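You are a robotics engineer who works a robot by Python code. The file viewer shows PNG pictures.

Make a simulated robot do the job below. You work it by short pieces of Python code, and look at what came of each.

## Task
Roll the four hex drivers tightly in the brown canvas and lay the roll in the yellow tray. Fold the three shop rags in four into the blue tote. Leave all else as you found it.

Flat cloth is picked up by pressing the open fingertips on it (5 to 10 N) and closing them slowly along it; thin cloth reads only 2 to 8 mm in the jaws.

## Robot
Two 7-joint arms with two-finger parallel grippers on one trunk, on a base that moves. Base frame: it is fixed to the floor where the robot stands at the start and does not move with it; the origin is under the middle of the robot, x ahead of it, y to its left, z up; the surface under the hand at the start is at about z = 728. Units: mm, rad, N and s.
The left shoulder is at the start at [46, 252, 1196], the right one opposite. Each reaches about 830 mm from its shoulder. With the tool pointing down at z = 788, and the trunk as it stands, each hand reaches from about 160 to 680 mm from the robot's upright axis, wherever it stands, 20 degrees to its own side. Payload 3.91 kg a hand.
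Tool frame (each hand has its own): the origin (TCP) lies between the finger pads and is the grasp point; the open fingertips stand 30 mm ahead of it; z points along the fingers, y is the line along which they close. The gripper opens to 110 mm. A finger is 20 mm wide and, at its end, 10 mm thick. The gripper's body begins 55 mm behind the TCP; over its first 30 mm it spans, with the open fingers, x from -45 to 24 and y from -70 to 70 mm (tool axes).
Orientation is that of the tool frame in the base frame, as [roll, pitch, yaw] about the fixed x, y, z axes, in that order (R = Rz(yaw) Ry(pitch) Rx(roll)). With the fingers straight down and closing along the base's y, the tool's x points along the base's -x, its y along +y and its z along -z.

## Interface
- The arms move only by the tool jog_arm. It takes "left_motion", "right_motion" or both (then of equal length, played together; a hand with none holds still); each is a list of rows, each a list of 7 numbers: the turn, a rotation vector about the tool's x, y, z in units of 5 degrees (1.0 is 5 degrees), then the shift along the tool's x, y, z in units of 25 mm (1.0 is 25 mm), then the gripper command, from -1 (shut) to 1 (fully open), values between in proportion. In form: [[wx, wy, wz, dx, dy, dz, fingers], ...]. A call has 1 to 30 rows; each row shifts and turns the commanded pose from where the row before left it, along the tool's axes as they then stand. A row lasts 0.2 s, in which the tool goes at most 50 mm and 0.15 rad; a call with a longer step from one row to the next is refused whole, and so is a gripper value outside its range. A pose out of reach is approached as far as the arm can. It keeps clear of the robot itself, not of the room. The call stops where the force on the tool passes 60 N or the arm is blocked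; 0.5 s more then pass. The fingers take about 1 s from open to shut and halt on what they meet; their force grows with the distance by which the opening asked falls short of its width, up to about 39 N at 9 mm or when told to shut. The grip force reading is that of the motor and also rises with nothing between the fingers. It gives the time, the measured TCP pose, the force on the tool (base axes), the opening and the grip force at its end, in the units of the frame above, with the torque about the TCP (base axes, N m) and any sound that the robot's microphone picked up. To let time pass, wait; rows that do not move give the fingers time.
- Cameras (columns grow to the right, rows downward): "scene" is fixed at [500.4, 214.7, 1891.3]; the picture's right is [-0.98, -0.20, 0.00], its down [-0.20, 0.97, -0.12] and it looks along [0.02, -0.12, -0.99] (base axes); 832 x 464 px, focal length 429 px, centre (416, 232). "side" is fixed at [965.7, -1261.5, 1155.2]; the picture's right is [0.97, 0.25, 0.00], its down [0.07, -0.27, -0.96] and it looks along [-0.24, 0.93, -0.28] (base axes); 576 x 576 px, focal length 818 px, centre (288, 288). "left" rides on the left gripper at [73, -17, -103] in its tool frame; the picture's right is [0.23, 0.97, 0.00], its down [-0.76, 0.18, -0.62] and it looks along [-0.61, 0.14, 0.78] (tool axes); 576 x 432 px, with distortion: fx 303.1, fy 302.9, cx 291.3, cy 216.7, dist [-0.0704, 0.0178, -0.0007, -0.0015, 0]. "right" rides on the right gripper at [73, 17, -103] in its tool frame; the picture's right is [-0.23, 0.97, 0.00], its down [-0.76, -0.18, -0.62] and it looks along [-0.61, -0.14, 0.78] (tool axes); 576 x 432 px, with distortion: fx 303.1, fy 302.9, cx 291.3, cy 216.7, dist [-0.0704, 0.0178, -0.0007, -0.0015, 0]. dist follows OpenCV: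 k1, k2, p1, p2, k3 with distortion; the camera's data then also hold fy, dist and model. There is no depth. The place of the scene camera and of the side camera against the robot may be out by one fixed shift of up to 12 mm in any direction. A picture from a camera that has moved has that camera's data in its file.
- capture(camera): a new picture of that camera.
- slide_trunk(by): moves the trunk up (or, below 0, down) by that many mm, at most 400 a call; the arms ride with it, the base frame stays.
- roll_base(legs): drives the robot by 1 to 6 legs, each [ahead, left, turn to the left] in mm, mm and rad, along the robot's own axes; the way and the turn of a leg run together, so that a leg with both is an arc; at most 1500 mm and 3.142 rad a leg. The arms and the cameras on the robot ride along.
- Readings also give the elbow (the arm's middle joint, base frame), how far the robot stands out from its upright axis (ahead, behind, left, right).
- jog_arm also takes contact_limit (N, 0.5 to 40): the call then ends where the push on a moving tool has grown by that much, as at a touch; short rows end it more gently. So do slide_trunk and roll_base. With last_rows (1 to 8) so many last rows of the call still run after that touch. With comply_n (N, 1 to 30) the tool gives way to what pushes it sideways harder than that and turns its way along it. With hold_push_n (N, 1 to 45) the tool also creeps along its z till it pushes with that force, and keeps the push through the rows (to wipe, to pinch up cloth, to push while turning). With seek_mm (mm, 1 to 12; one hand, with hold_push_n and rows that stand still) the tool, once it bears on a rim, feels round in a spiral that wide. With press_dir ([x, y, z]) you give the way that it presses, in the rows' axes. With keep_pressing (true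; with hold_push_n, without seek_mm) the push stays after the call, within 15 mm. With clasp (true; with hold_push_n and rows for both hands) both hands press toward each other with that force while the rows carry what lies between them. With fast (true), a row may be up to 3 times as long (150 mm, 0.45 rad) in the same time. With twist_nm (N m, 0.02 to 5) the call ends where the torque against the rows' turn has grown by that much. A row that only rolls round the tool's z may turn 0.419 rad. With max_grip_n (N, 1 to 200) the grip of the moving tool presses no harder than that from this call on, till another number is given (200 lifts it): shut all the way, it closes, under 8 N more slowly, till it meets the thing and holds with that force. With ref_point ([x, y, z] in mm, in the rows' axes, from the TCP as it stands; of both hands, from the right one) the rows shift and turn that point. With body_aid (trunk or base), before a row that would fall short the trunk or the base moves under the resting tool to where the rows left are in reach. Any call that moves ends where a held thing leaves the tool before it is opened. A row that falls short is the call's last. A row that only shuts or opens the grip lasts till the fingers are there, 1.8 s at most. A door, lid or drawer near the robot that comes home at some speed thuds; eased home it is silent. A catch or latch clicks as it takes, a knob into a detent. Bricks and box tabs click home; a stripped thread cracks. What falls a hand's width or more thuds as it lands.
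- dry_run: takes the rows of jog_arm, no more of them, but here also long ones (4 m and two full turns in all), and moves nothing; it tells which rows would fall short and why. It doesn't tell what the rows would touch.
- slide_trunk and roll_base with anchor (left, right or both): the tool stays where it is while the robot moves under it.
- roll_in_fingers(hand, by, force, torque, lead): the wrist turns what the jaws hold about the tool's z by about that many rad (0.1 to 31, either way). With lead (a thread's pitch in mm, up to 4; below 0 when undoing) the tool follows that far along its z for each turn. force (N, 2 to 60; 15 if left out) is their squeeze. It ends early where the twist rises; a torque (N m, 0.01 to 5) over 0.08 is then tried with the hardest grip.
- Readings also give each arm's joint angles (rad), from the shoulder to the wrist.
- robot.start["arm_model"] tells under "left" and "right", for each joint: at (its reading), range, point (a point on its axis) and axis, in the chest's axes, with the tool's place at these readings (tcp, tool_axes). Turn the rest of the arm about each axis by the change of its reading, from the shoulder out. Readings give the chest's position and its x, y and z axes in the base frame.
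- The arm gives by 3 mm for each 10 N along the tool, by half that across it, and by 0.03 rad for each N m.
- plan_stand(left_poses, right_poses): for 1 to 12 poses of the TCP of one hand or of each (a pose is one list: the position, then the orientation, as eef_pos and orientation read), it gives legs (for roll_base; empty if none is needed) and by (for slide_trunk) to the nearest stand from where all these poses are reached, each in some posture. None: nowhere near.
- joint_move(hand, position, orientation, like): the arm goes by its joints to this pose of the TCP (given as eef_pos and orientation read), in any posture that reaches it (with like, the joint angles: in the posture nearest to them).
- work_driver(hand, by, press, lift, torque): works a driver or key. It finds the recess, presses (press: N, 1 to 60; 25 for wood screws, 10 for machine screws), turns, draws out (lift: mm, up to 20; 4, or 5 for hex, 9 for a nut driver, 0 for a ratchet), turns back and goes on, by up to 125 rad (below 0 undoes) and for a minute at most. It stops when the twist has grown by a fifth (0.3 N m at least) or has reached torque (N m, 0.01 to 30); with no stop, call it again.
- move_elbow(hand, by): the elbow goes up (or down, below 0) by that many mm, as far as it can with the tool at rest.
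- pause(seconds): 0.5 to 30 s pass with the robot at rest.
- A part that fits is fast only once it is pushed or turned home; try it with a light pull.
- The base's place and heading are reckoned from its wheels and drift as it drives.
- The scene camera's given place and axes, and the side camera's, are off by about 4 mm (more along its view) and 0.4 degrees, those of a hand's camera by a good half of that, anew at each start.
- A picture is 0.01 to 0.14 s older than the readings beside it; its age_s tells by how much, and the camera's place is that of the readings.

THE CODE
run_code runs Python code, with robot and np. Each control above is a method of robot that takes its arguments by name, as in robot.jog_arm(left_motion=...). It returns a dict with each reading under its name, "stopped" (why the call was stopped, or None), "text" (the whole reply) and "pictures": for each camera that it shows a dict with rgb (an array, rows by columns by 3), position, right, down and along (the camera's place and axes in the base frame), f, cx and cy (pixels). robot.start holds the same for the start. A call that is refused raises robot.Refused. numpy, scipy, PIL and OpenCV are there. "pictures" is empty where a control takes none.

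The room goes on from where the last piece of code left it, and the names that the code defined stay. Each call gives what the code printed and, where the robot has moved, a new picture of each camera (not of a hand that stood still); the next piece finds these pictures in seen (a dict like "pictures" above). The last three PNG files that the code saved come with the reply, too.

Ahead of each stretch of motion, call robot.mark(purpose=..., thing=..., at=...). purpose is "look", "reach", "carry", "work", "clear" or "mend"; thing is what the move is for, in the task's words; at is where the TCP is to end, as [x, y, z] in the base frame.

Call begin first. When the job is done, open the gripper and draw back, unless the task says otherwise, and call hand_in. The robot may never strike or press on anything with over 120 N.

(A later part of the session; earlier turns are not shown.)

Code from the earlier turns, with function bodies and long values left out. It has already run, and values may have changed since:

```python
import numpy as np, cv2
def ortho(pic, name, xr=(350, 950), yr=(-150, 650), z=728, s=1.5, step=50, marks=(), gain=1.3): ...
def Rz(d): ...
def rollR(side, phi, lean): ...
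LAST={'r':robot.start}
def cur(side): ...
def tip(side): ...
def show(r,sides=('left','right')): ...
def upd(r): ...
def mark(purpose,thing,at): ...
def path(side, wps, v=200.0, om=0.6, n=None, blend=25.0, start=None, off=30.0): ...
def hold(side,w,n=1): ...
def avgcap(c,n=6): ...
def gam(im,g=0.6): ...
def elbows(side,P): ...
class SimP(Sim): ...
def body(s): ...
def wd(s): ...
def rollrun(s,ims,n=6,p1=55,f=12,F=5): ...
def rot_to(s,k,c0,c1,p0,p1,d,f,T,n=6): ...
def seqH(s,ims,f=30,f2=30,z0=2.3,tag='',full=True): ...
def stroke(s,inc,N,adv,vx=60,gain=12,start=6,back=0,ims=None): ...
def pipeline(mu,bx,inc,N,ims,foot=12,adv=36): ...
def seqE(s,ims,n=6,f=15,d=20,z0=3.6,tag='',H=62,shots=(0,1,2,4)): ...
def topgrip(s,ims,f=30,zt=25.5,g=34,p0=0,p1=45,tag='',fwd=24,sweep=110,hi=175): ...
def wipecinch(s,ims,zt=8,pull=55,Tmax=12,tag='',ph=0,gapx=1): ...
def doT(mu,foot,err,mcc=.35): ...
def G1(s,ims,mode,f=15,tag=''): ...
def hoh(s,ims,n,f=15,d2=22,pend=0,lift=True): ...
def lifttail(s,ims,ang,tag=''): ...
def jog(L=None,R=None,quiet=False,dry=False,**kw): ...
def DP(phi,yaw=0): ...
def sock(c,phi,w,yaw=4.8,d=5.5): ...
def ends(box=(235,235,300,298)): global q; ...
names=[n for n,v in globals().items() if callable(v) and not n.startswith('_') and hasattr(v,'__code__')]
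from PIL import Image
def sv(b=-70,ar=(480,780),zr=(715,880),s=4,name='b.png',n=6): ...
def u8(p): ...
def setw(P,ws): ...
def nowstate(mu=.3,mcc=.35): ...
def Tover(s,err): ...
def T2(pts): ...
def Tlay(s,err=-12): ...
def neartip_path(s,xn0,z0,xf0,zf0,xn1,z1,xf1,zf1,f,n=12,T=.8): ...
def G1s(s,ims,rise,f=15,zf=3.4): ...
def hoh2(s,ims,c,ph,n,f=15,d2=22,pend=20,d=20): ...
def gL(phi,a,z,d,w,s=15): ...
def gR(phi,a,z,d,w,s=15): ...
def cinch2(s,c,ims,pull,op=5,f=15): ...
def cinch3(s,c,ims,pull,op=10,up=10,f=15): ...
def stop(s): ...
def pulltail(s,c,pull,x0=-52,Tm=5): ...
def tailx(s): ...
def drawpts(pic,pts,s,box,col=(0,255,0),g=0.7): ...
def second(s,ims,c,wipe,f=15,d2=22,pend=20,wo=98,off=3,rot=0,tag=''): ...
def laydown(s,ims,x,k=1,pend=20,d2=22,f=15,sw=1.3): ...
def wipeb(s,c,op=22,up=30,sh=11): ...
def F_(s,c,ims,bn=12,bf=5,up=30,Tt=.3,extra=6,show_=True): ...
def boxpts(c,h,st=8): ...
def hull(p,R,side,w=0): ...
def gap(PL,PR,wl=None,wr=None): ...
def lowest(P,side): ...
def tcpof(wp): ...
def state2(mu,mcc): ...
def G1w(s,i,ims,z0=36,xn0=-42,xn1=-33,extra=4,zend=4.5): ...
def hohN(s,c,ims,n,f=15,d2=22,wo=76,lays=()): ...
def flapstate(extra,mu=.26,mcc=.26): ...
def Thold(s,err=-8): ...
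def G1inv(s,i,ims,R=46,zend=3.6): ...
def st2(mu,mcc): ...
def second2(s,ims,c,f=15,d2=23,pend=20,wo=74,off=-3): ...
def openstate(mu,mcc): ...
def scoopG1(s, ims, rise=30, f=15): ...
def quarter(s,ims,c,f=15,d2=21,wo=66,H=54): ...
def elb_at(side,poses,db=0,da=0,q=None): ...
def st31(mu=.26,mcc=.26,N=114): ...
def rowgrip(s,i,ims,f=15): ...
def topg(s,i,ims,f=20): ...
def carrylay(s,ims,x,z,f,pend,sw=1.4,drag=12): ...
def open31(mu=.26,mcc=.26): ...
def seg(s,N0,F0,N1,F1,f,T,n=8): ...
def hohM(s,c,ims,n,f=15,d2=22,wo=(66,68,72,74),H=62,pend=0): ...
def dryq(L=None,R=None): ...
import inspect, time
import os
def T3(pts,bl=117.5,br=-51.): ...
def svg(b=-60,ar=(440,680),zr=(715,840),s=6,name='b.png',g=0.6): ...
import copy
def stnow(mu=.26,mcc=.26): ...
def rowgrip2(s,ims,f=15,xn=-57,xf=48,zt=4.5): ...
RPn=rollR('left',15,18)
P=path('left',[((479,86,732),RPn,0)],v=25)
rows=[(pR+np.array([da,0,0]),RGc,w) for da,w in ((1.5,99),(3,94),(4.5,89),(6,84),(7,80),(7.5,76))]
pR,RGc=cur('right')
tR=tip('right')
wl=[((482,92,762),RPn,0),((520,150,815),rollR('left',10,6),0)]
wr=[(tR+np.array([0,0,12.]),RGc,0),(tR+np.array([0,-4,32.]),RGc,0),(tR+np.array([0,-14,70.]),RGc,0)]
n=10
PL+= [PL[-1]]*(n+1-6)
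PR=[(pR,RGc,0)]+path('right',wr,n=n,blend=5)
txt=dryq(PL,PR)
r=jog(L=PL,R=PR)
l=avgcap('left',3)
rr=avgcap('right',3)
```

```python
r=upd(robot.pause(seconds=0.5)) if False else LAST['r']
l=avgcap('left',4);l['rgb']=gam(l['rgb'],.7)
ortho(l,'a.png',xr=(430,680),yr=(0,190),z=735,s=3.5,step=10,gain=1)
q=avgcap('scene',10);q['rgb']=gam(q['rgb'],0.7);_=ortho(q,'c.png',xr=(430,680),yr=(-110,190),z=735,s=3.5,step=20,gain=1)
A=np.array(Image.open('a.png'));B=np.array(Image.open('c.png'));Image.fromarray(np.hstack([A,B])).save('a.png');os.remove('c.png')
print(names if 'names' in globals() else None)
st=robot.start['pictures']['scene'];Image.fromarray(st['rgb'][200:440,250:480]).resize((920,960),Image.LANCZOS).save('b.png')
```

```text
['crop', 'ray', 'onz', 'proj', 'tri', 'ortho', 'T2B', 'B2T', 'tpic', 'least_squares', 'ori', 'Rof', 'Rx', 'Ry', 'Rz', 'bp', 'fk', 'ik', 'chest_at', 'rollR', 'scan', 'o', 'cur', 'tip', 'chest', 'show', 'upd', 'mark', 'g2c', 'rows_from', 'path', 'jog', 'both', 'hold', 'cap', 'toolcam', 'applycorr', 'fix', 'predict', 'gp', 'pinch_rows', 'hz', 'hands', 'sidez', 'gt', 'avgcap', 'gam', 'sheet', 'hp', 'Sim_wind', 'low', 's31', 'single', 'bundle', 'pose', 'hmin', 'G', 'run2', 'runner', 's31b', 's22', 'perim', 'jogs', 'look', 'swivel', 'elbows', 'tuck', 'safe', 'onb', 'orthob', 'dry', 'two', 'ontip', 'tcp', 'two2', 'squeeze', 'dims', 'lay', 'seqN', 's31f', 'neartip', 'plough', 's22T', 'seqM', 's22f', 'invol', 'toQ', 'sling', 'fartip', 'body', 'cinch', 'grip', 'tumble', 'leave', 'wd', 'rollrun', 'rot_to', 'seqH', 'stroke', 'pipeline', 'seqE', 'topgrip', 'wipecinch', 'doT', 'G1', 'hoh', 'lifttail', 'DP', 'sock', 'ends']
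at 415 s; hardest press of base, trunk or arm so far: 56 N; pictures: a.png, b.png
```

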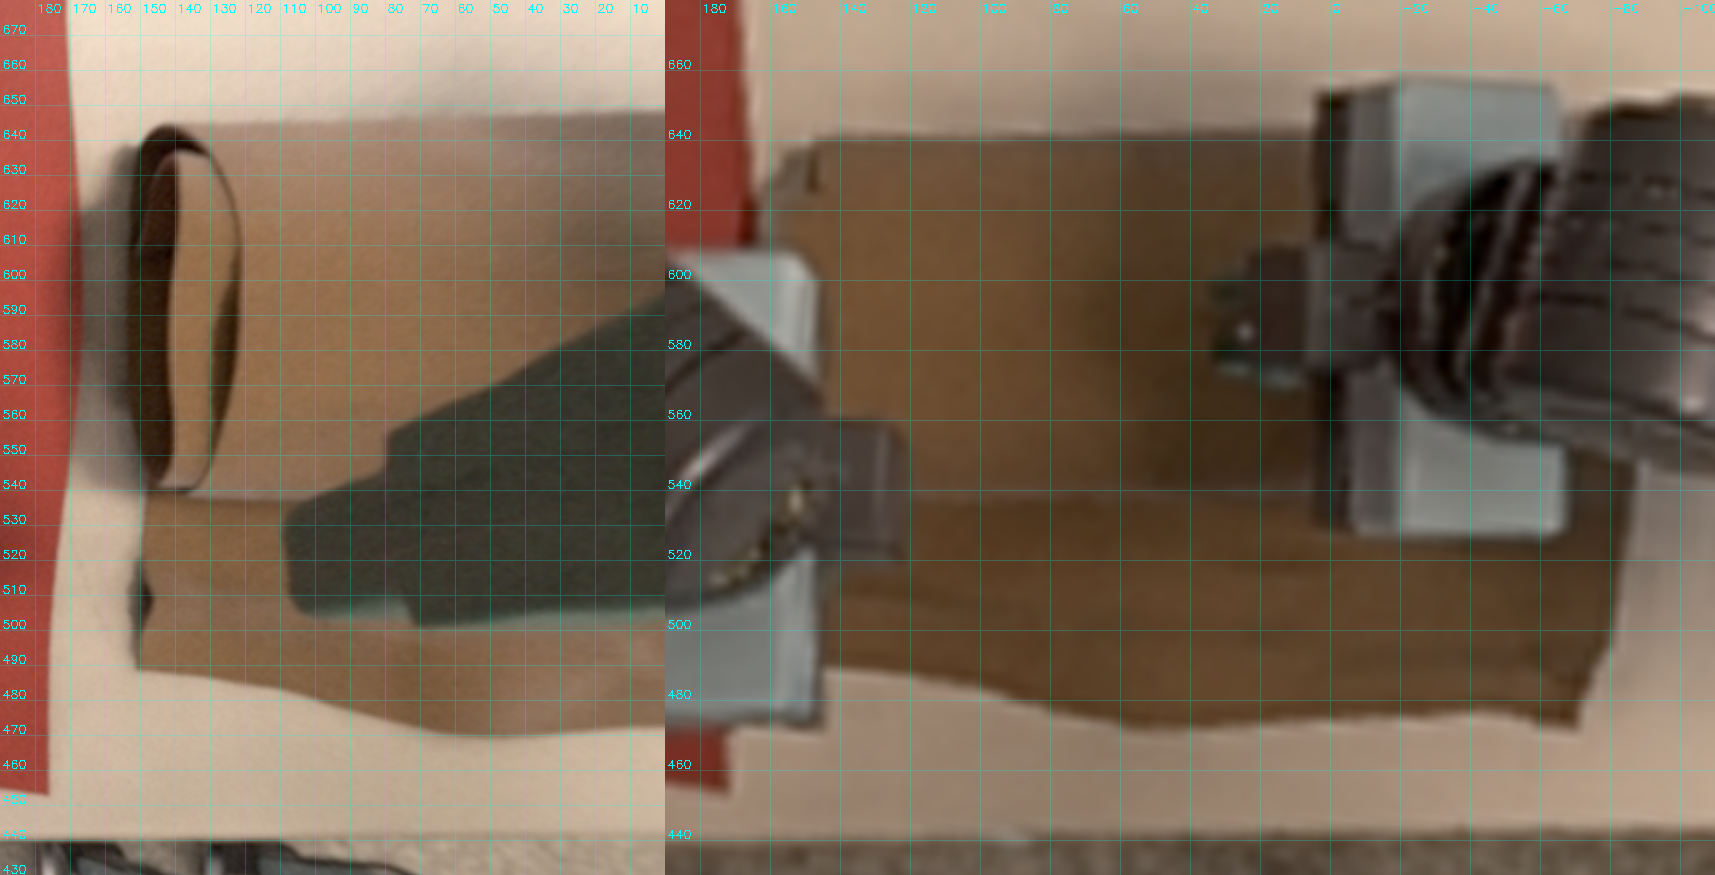

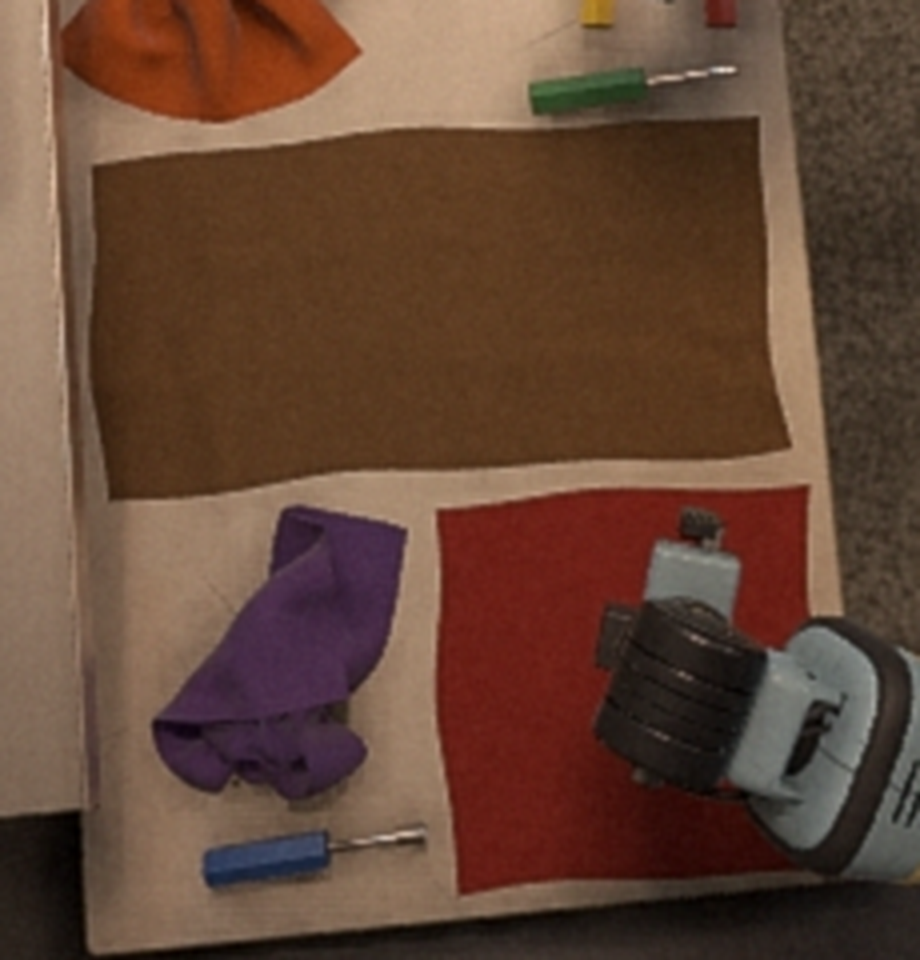

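```python
RG=rollR('right',0,24)
mark('mend','roll of brown canvas',(589,24,766))
P=[(cur('right')[0],RG,110)]*2+setw(path('right',[((589,36,786),RG,110),((589,36,738),RG,110)],v=60,blend=4),110)
txt=dryq(None,P);print(txt);assert txt.startswith('every')
r=jog(R=P,max_grip_n=10)
pR,_=cur('right');tR=tip('right')
P=[(pR,RG,98),(pR,RG,88)]+setw(path('right',[(tR+np.array([45,-50,0.]),RG,88)],v=70),88)
txt=dryq(None,P);print(txt);assert txt.startswith('every')
mark('mend','roll of brown canvas',(634,-26,766))
r=jog(R=P)
q=avgcap('scene');q['rgb']=gam(q['rgb'],0.7);_=ortho(q,'a.png',xr=(450,760),yr=(-170,170),z=735,s=2.5,step=20,gain=1)
svg(b=-120,ar=(480,740),zr=(715,840),s=5)
```

```text
every row is in reach
t 417.2 stopped: None
  right tip [589.2  36.  737.8] z [-0.    0.41 -0.91] w 110.0 gf 0.1 F [-0.2  0.6  0.3] elb [ 447. -323.  986.] q [ 1.16 -0.27 -1.29  0.95  0.89 -1.11 -0.47]
every row is in reach
t 420.5 stopped: None
  right tip [633.9 -14.1 738.1] z [-0.    0.41 -0.91] w 86.3 gf 1.0 F [-1.2  1.1  0.9] elb [ 462. -355.  989.] q [ 1.19 -0.18 -1.23  0.95  0.96 -1.13 -0.6 ]
at 421 s; hardest press of base, trunk or arm so far: 56 N; pictures: scene, right, side, a.png, b.png
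```

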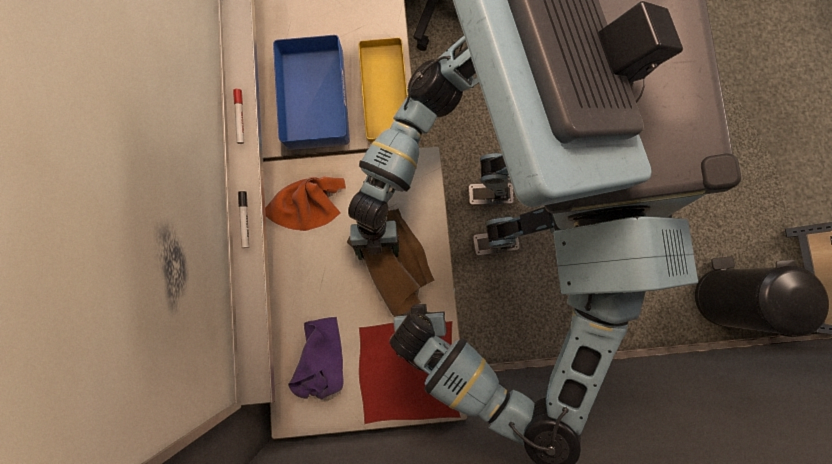

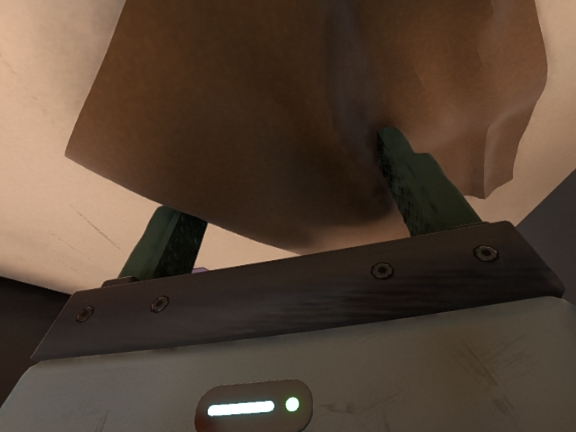

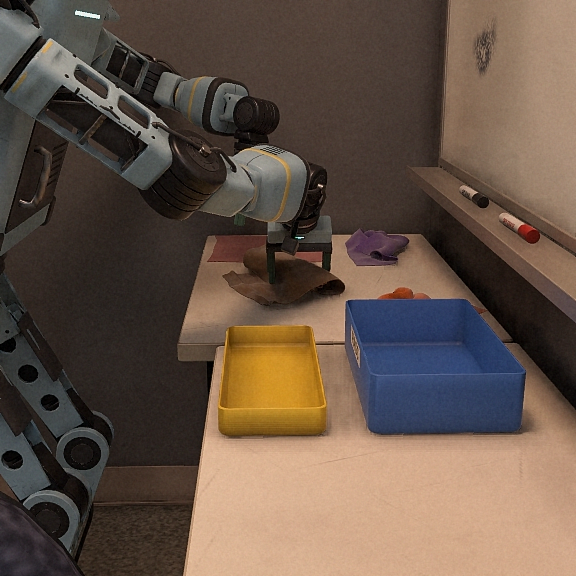

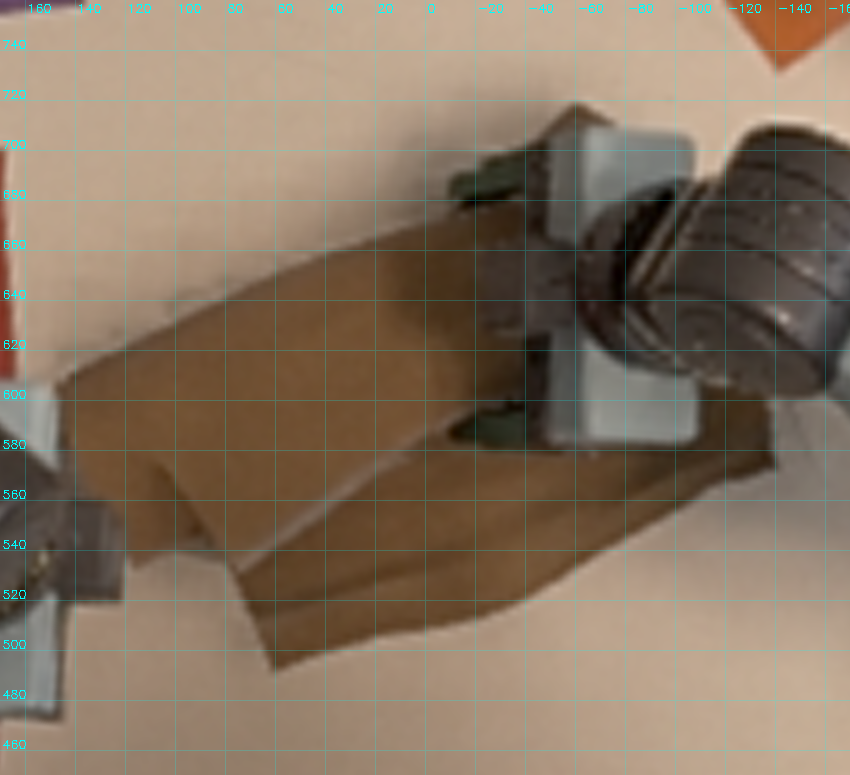

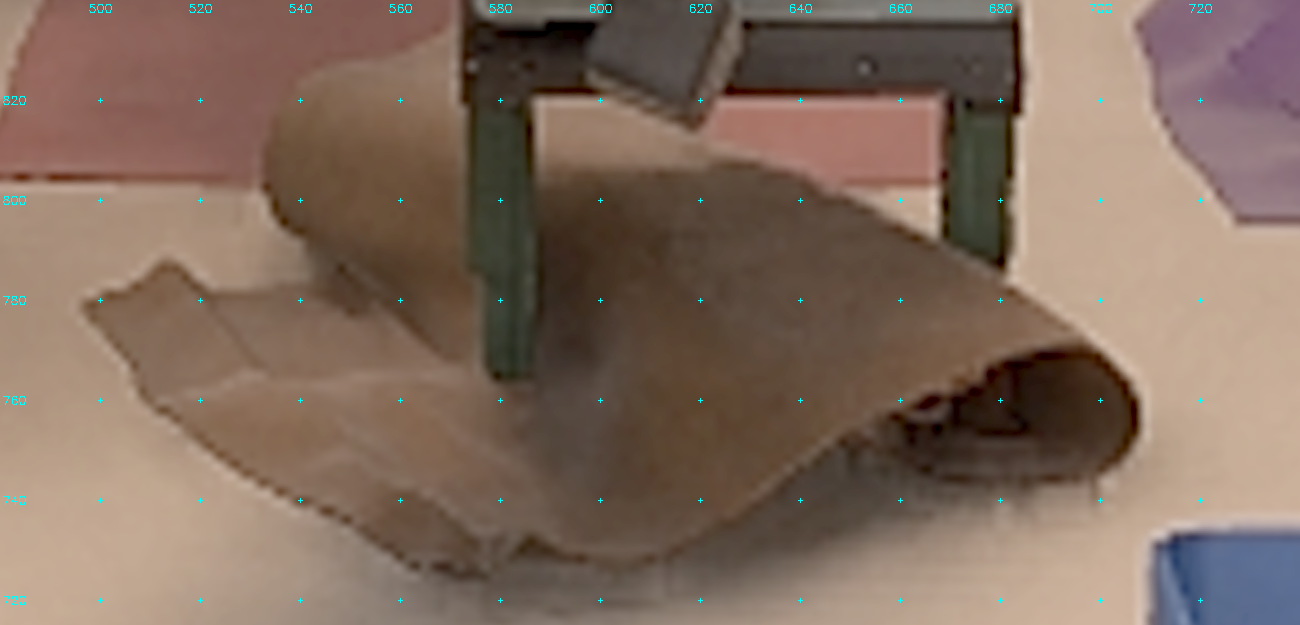

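```python
mark('mend','roll of brown canvas',(621,29,822))
pR,RGc=cur('right');tR=tip('right')
RLy=Rz(27)@rollR('left',0,0)
wr=[(tR+np.array([0,-4,25.]),RG,104),((625,-45,795),RG,100),((570,-120,800),rollR('right',0,12),30)]
wl=[((560,110,822),Rz(12)@rollR('left',5,3),70),((621,29,800),RLy,108)]
PR=[(pR,RGc,102)]+path('right',wr,v=150,blend=15);PR=setw(PR,[102,104,104,104,90,60,40,30,30,30][:len(PR)])
PL=path('left',wl,v=130,blend=20);PL=hold('left',0,len(PR)+1-len(PL)) +PL if len(PL)<len(PR)+1 else PL
PRp=PR+[PR[-1]]*(len(PL)-len(PR))
print(len(PL),len(PR),gap(PL,PRp),elbows('left',PL)[:,1].round());txt=dryq(PL,PRp);print(txt);assert txt.startswith('every') and gap(PL,PRp).min()>20
r=jog(L=PL,R=PRp,max_grip_n=200)
q=avgcap('scene');q['rgb']=gam(q['rgb'],0.7);_=ortho(q,'a.png',xr=(450,760),yr=(-170,170),z=735,s=2.5,step=20,gain=1)
svg(b=-60,ar=(480,740),zr=(715,840),s=5)
l=avgcap('left',3);rr=avgcap('right',3)
Image.fromarray(np.hstack([gam(l['rgb'],.7),gam(rr['rgb'],.7)])).resize((1728,648),Image.LANCZOS).save('c.png')
```

```text
9 8 [136. 128. 117. 108.  95.  87.  81.  68.  57.] [360. 356. 346. 334. 320. 304. 286. 268. 258.]
every row is in reach
t 423.2 stopped: None
  left tip [621.8  28.7 799.6] z [-0. -0. -1.] w 107.9 gf 0.0 F [ 0.6  0.9 -0.2] elb [ 414.  257. 1012.] q [ 1.13  0.7  -1.04  1.79  1.   -1.65 -0.19]
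  right tip [ 569.6 -120.   799.1] z [ 0.    0.21 -0.98] w 30.4 gf 0.0 F [-0.3  0.9  0.3] elb [ 473. -459.  984.] q [ 1.21  0.14 -1.29  1.63  0.92 -1.52 -0.24]
at 423 s; hardest press of base, trunk or arm so far: 56 N; pictures: scene, right, left, side, a.png, b.png, c.png
```

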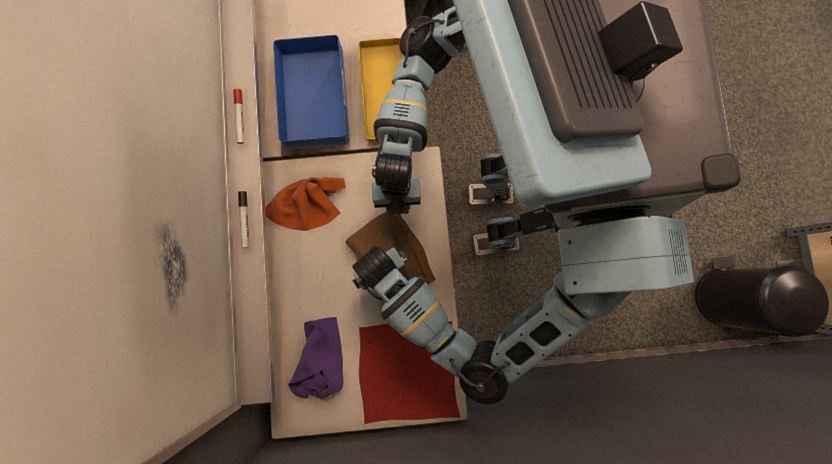

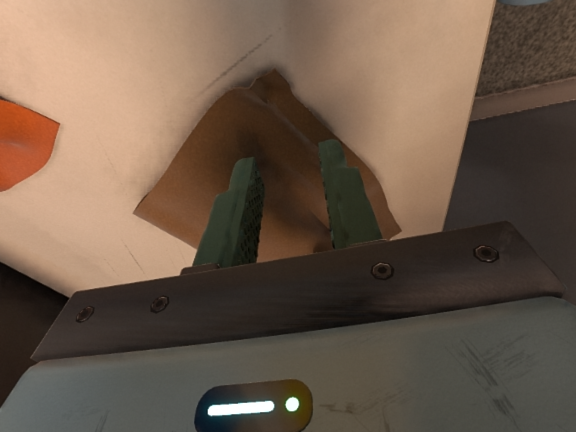

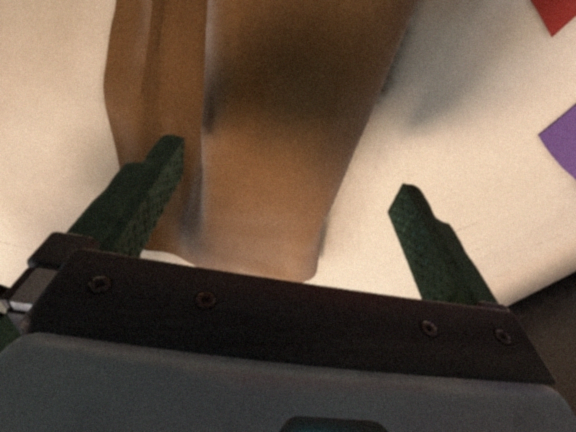

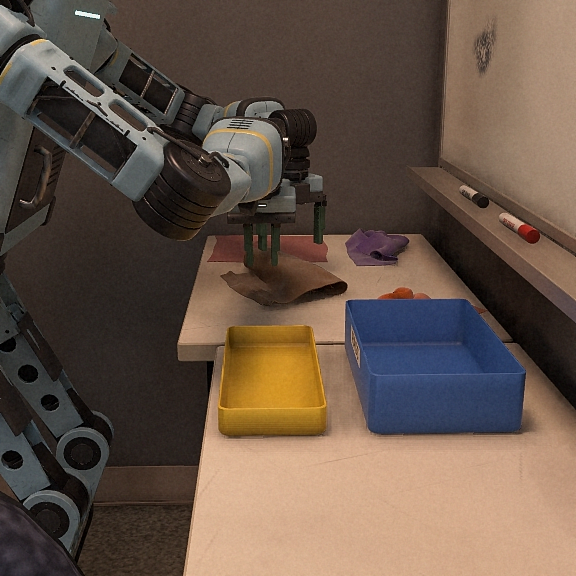

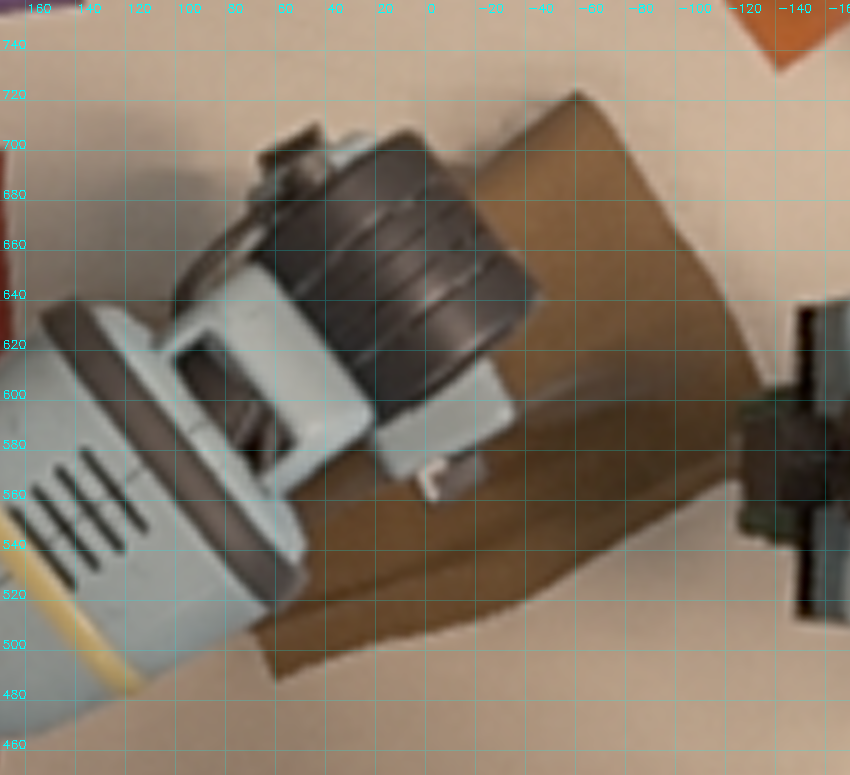

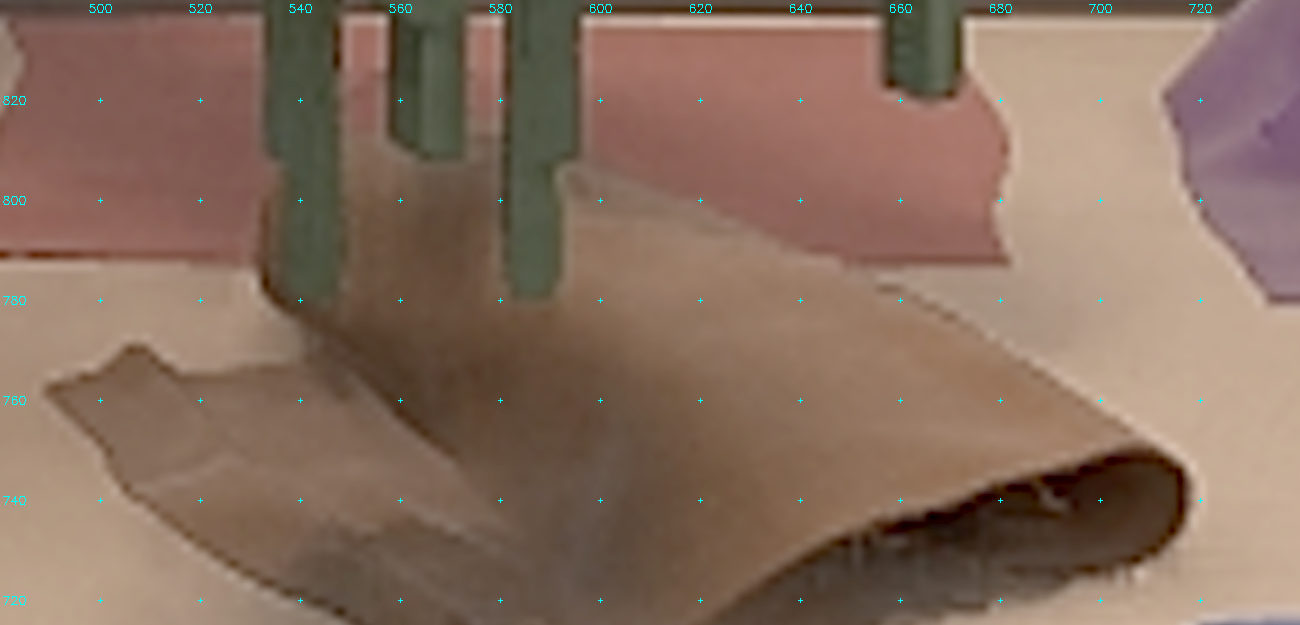

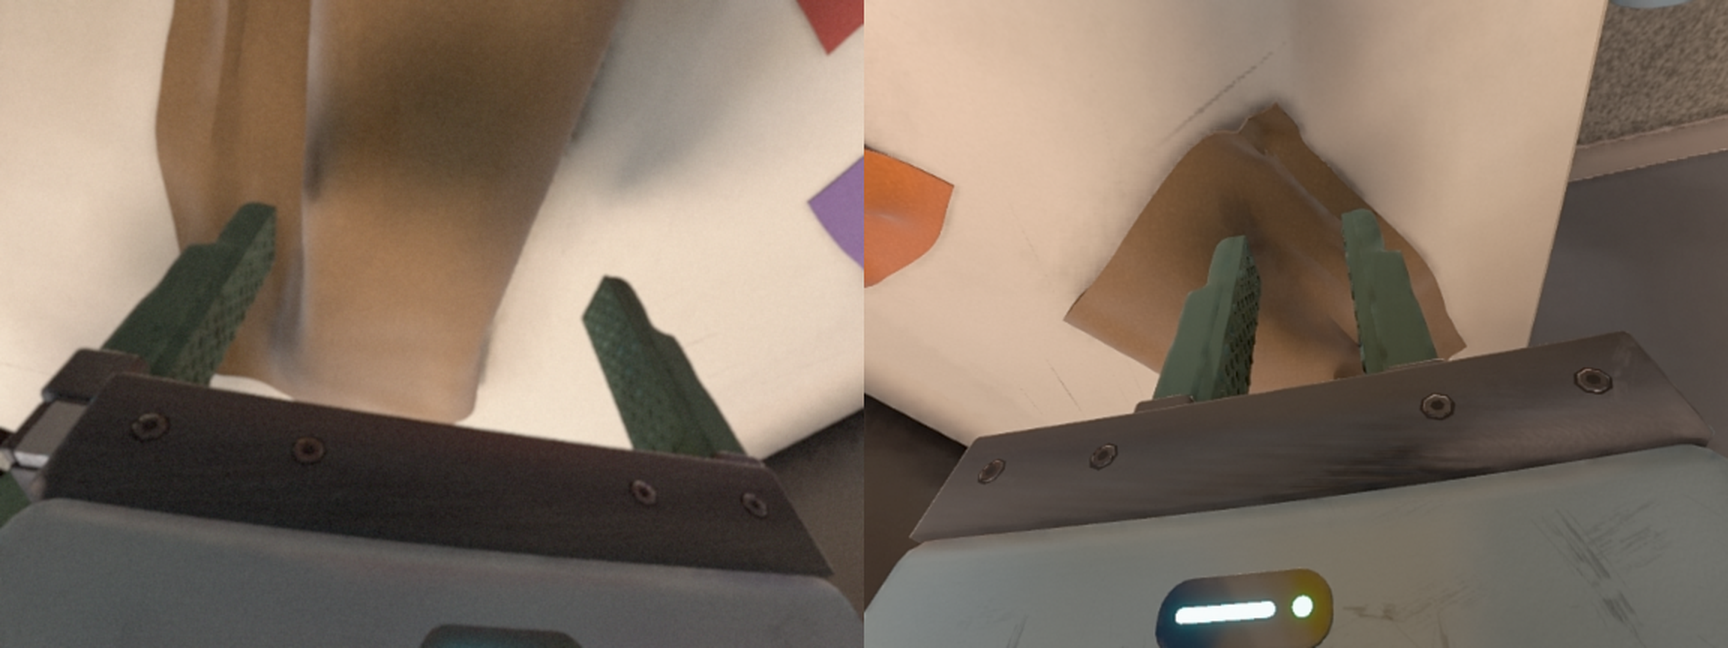

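```python
l=avgcap('left',4);l['rgb']=gam(l['rgb'],.7)
u=np.array([np.cos(np.radians(27)),np.sin(np.radians(27))]);c=np.array([619,35.])
ortho(l,'a.png',xr=(500,740),yr=(-100,140),z=742,s=3,step=20,gain=1,marks=[c-54*u,c+54*u,c])
```

```text
at 423 s; hardest press of base, trunk or arm so far: 56 N; pictures: a.png
```

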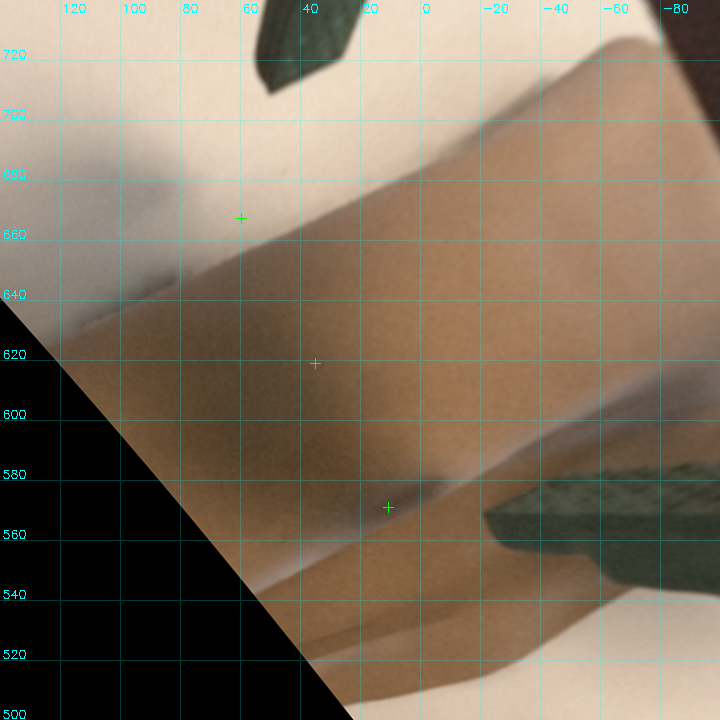

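```python
RLy=Rz(26)@rollR('left',0,0)
mark('mend','roll of brown canvas',(614,32,765))
P=setw(path('left',[((614,32,780),RLy,110),((614,32,745),RLy,110)],v=90,blend=5),110)
r=jog(L=P,quiet=True)
r=jog(L=setw(path('left',[((614,32,734.5),RLy,110)],v=25),110),contact_limit=5)
pL,_=cur('left')
r=jog(L=[(pL,RLy,w) for w in (100,90,80,72,0,0)],max_grip_n=200)
svg(b=-60,ar=(480,740),zr=(715,840),s=5)
l=avgcap('left',3);rr=avgcap('right',3)
Image.fromarray(np.hstack([gam(l['rgb'],.7),gam(rr['rgb'],.7)])).resize((1728,648),Image.LANCZOS).save('c.png')
```

```text
t 425.8 stopped: None
  left tip [613.5  32.1 735.2] z [-0.  0. -1.] w 107.9 gf 0.1 F [0.3 0.8 0. ] elb [399. 251. 991.] q [ 1.04  0.68 -1.09  1.7   0.91 -1.52 -0.24]
t 428.5 stopped: None
  left tip [613.7  31.3 736.9] z [-0.   -0.01 -1.  ] w 47.6 gf 38.1 F [0.6 1.  4.5] elb [399. 252. 992.] q [ 1.04  0.68 -1.09  1.7   0.92 -1.51 -0.25]
at 429 s; hardest press of base, trunk or arm so far: 56 N; pictures: scene, left, side, b.png, c.png
```

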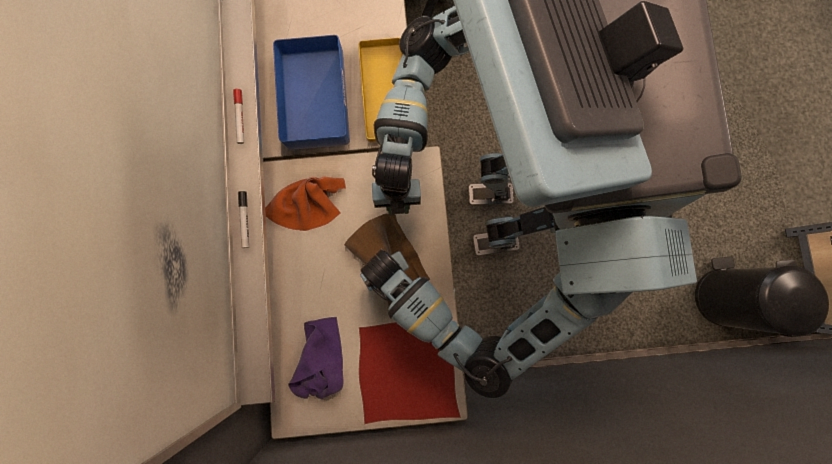

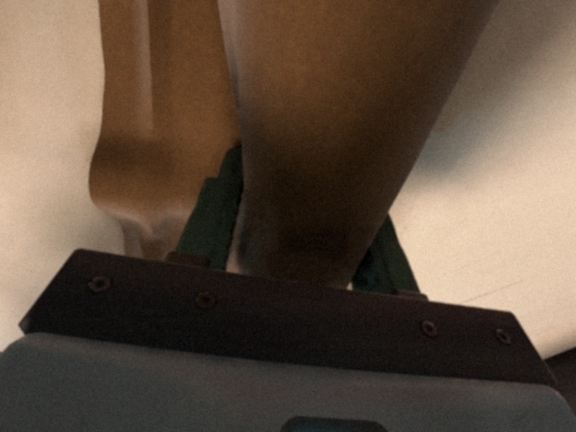

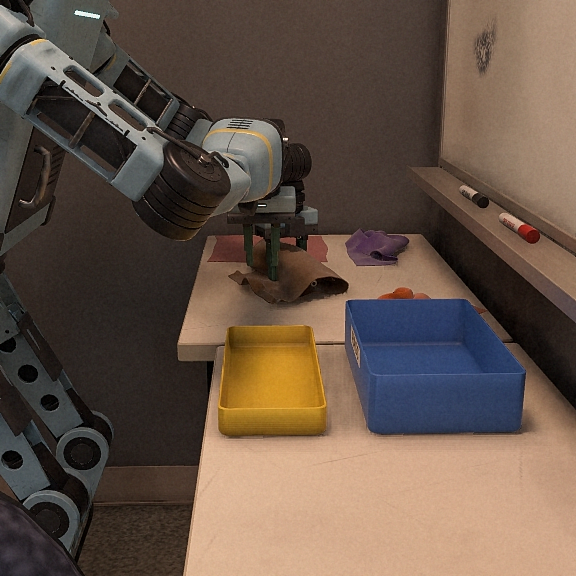

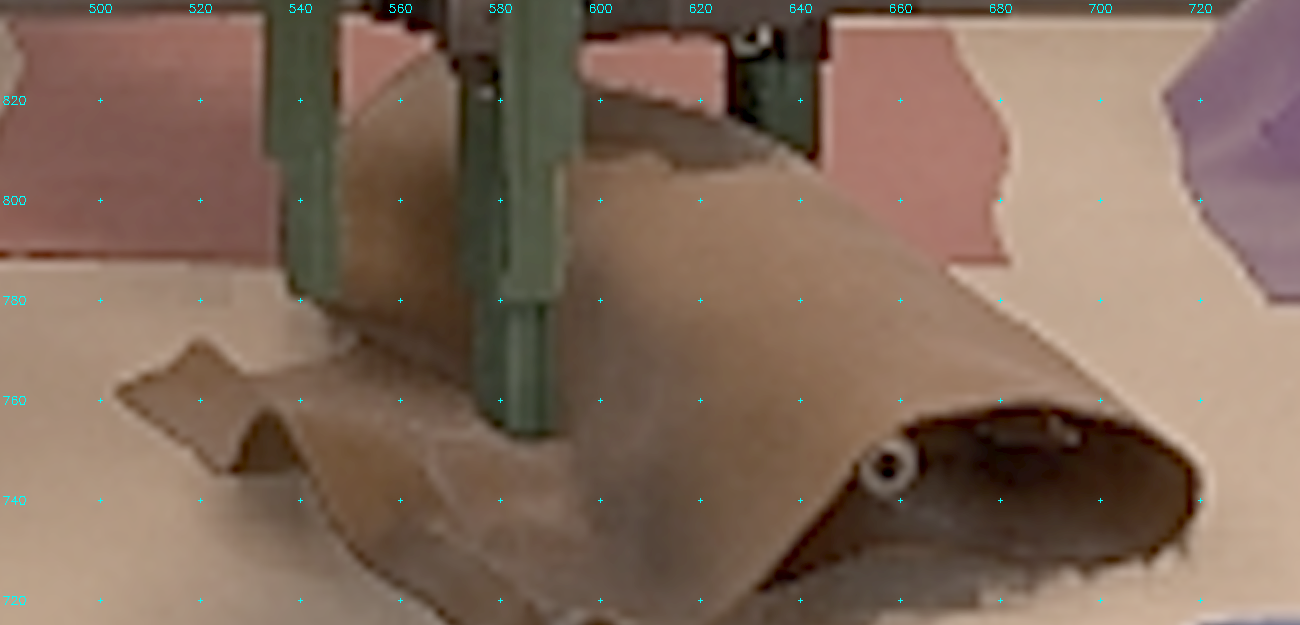

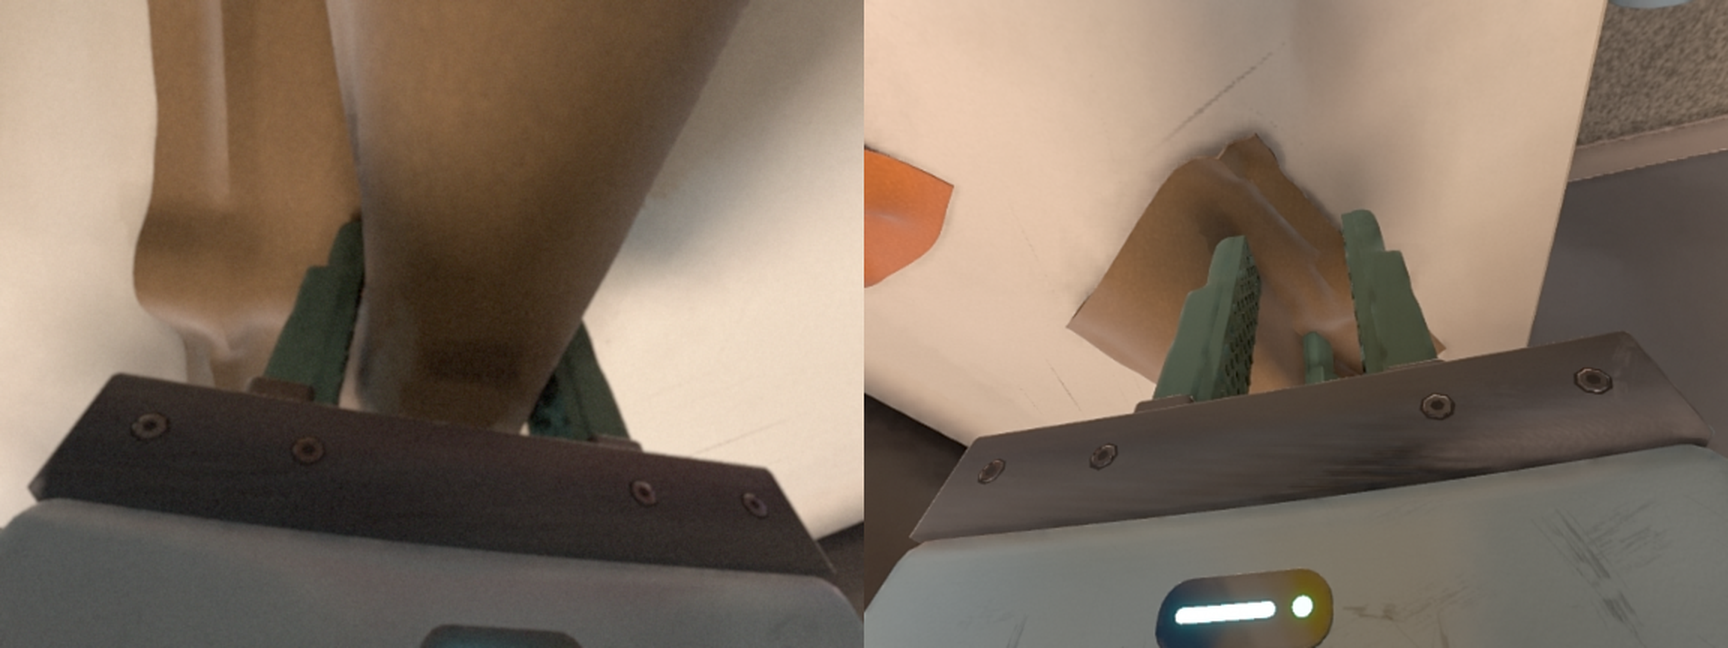

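```python
def stloose(mu=.26,mcc=.26,kind=0):
    s=SimP(mu,mu,mu_cc=mcc,mu_t=.26);s.H[:,0]=1000
    if kind==0: s.c=np.array([-12.3+12.5j,12.3+12.5j,-12.2+33.6j,12.4+33.6j])
    else: s.c=np.array([-13+12.5j,11.3+12.5j,-10.5+33.6j,13.7+33.6j])
    P=np.array([[36,20],[32,40],[15,54],[-15,54],[-36,36],[-44,14],[-36,1],[38,1],[47,14],[38,42],[16,58],[-16,58],[-40,38],[-50,10],[-60,1.5],[-400,1.5]],float)
    L=np.r_[0,np.cumsum(np.linalg.norm(np.diff(P,axis=0),axis=1))];u=np.arange(s.n)*s.h
    s.x=np.interp(u,L,P[:,0])+1j*np.interp(u,L,P[:,1]);s.v[:]=0;s.pin=None
    s.H[0,:6]=(0,3.5,0,106,106,39);s.go(.05);s.go(.9,A=(0,3.5,0,0,39));stop(s);return s
def cinchrun(s,ims,gapw,zt,steps=(40,40,40,40)):
    s.go(.25,A=(0,zt,0,gapw,39));stop(s);i=s.n-8;p=s.x[i];p=complex(p.real,1.2);tot=0
    for d in steps:
        s.pull(i,[p-d],v=110);p-=d;tot+=d;ims.append(s.img(0,f'{tot} T{s.T:.1f}'))
    s.pin=None
t0=time.time();rows=[]
sb=stloose();print(sb.H[0,3],sb.x[-1])
for gapw,zt in ((55,5),(60,5)):
    s=copy.deepcopy(sb);ims=[s.img(0,'now')];cinchrun(s,ims,gapw,zt,(30,30,30,30,30));rows.append(np.hstack(ims))
Image.fromarray(np.vstack(rows)).save('a.png');print(time.time()-t0)
```

```text
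46.94909853903419 (-93.16429795325688+0.9998166666666667j)
11.188851594924927
at 429 s; hardest press of base, trunk or arm so far: 56 N; pictures: a.png
```

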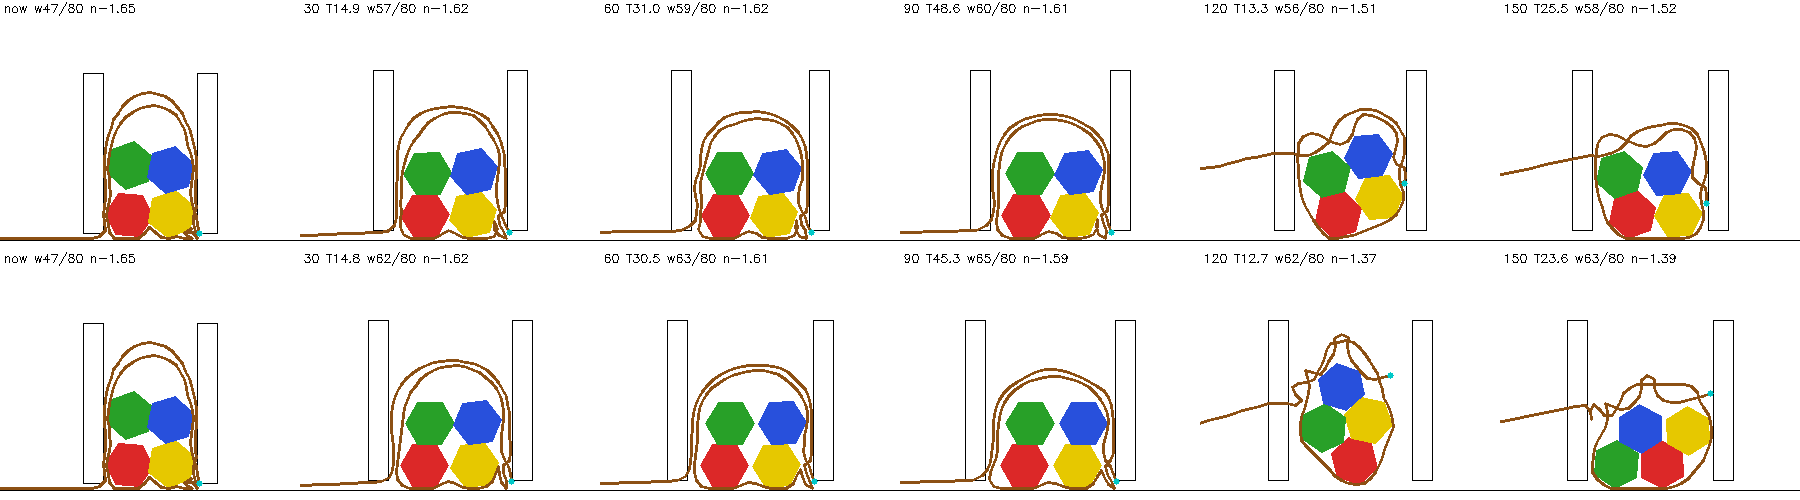

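```python
mark('mend','roll of brown canvas',(634,-10,765))
RL0=rollR('left',0,0)
P=path('left',[((616,28,744),Rz(23)@RL0,0),((632,-6,744),Rz(1)@RL0,0),((634,-10,736.5),Rz(-1)@RL0,0)],v=50,om=0.35,blend=4)
pR,RRc=cur('right');print(gap(P,[(pR,RRc,30)]*len(P),wl=48))
wr=[((560,-150,802),rollR('right',0,10),26)];PR=path('right',wr,n=len(P));print(gap(P,PR,wl=48))
txt=dryq(P,PR);print(txt);assert txt.startswith('every') and gap(P,PR,wl=48).min()>18
r=jog(L=P,R=PR)
q=avgcap('scene');q['rgb']=gam(q['rgb'],0.7);_=ortho(q,'a.png',xr=(450,760),yr=(-170,170),z=735,s=2.5,step=20,gain=1)
svg(b=-120,ar=(480,740),zr=(715,840),s=5)
```

```text
[70. 66. 63. 61. 58. 55. 52. 49. 47.]
[71. 70. 70. 71. 71. 72. 73. 73. 73.]
every row is in reach
t 430.8 stopped: None
  left tip [634.1  -9.4 737.2] z [ 0.  0. -1.] w 47.6 gf 37.4 F [0.4 2.5 5.8] elb [433. 220. 999.] q [ 1.15  0.57 -1.21  1.6   0.94 -1.49 -0.65]
  right tip [ 560.3 -149.3  802. ] z [ 0.    0.18 -0.98] w 27.3 gf 0.0 F [-0.5  0.9  0.4] elb [ 471. -481.  985.] q [ 1.21  0.21 -1.29  1.72  0.92 -1.57 -0.22]
at 431 s; hardest press of base, trunk or arm so far: 56 N; pictures: scene, right, left, side, a.png, b.png
```

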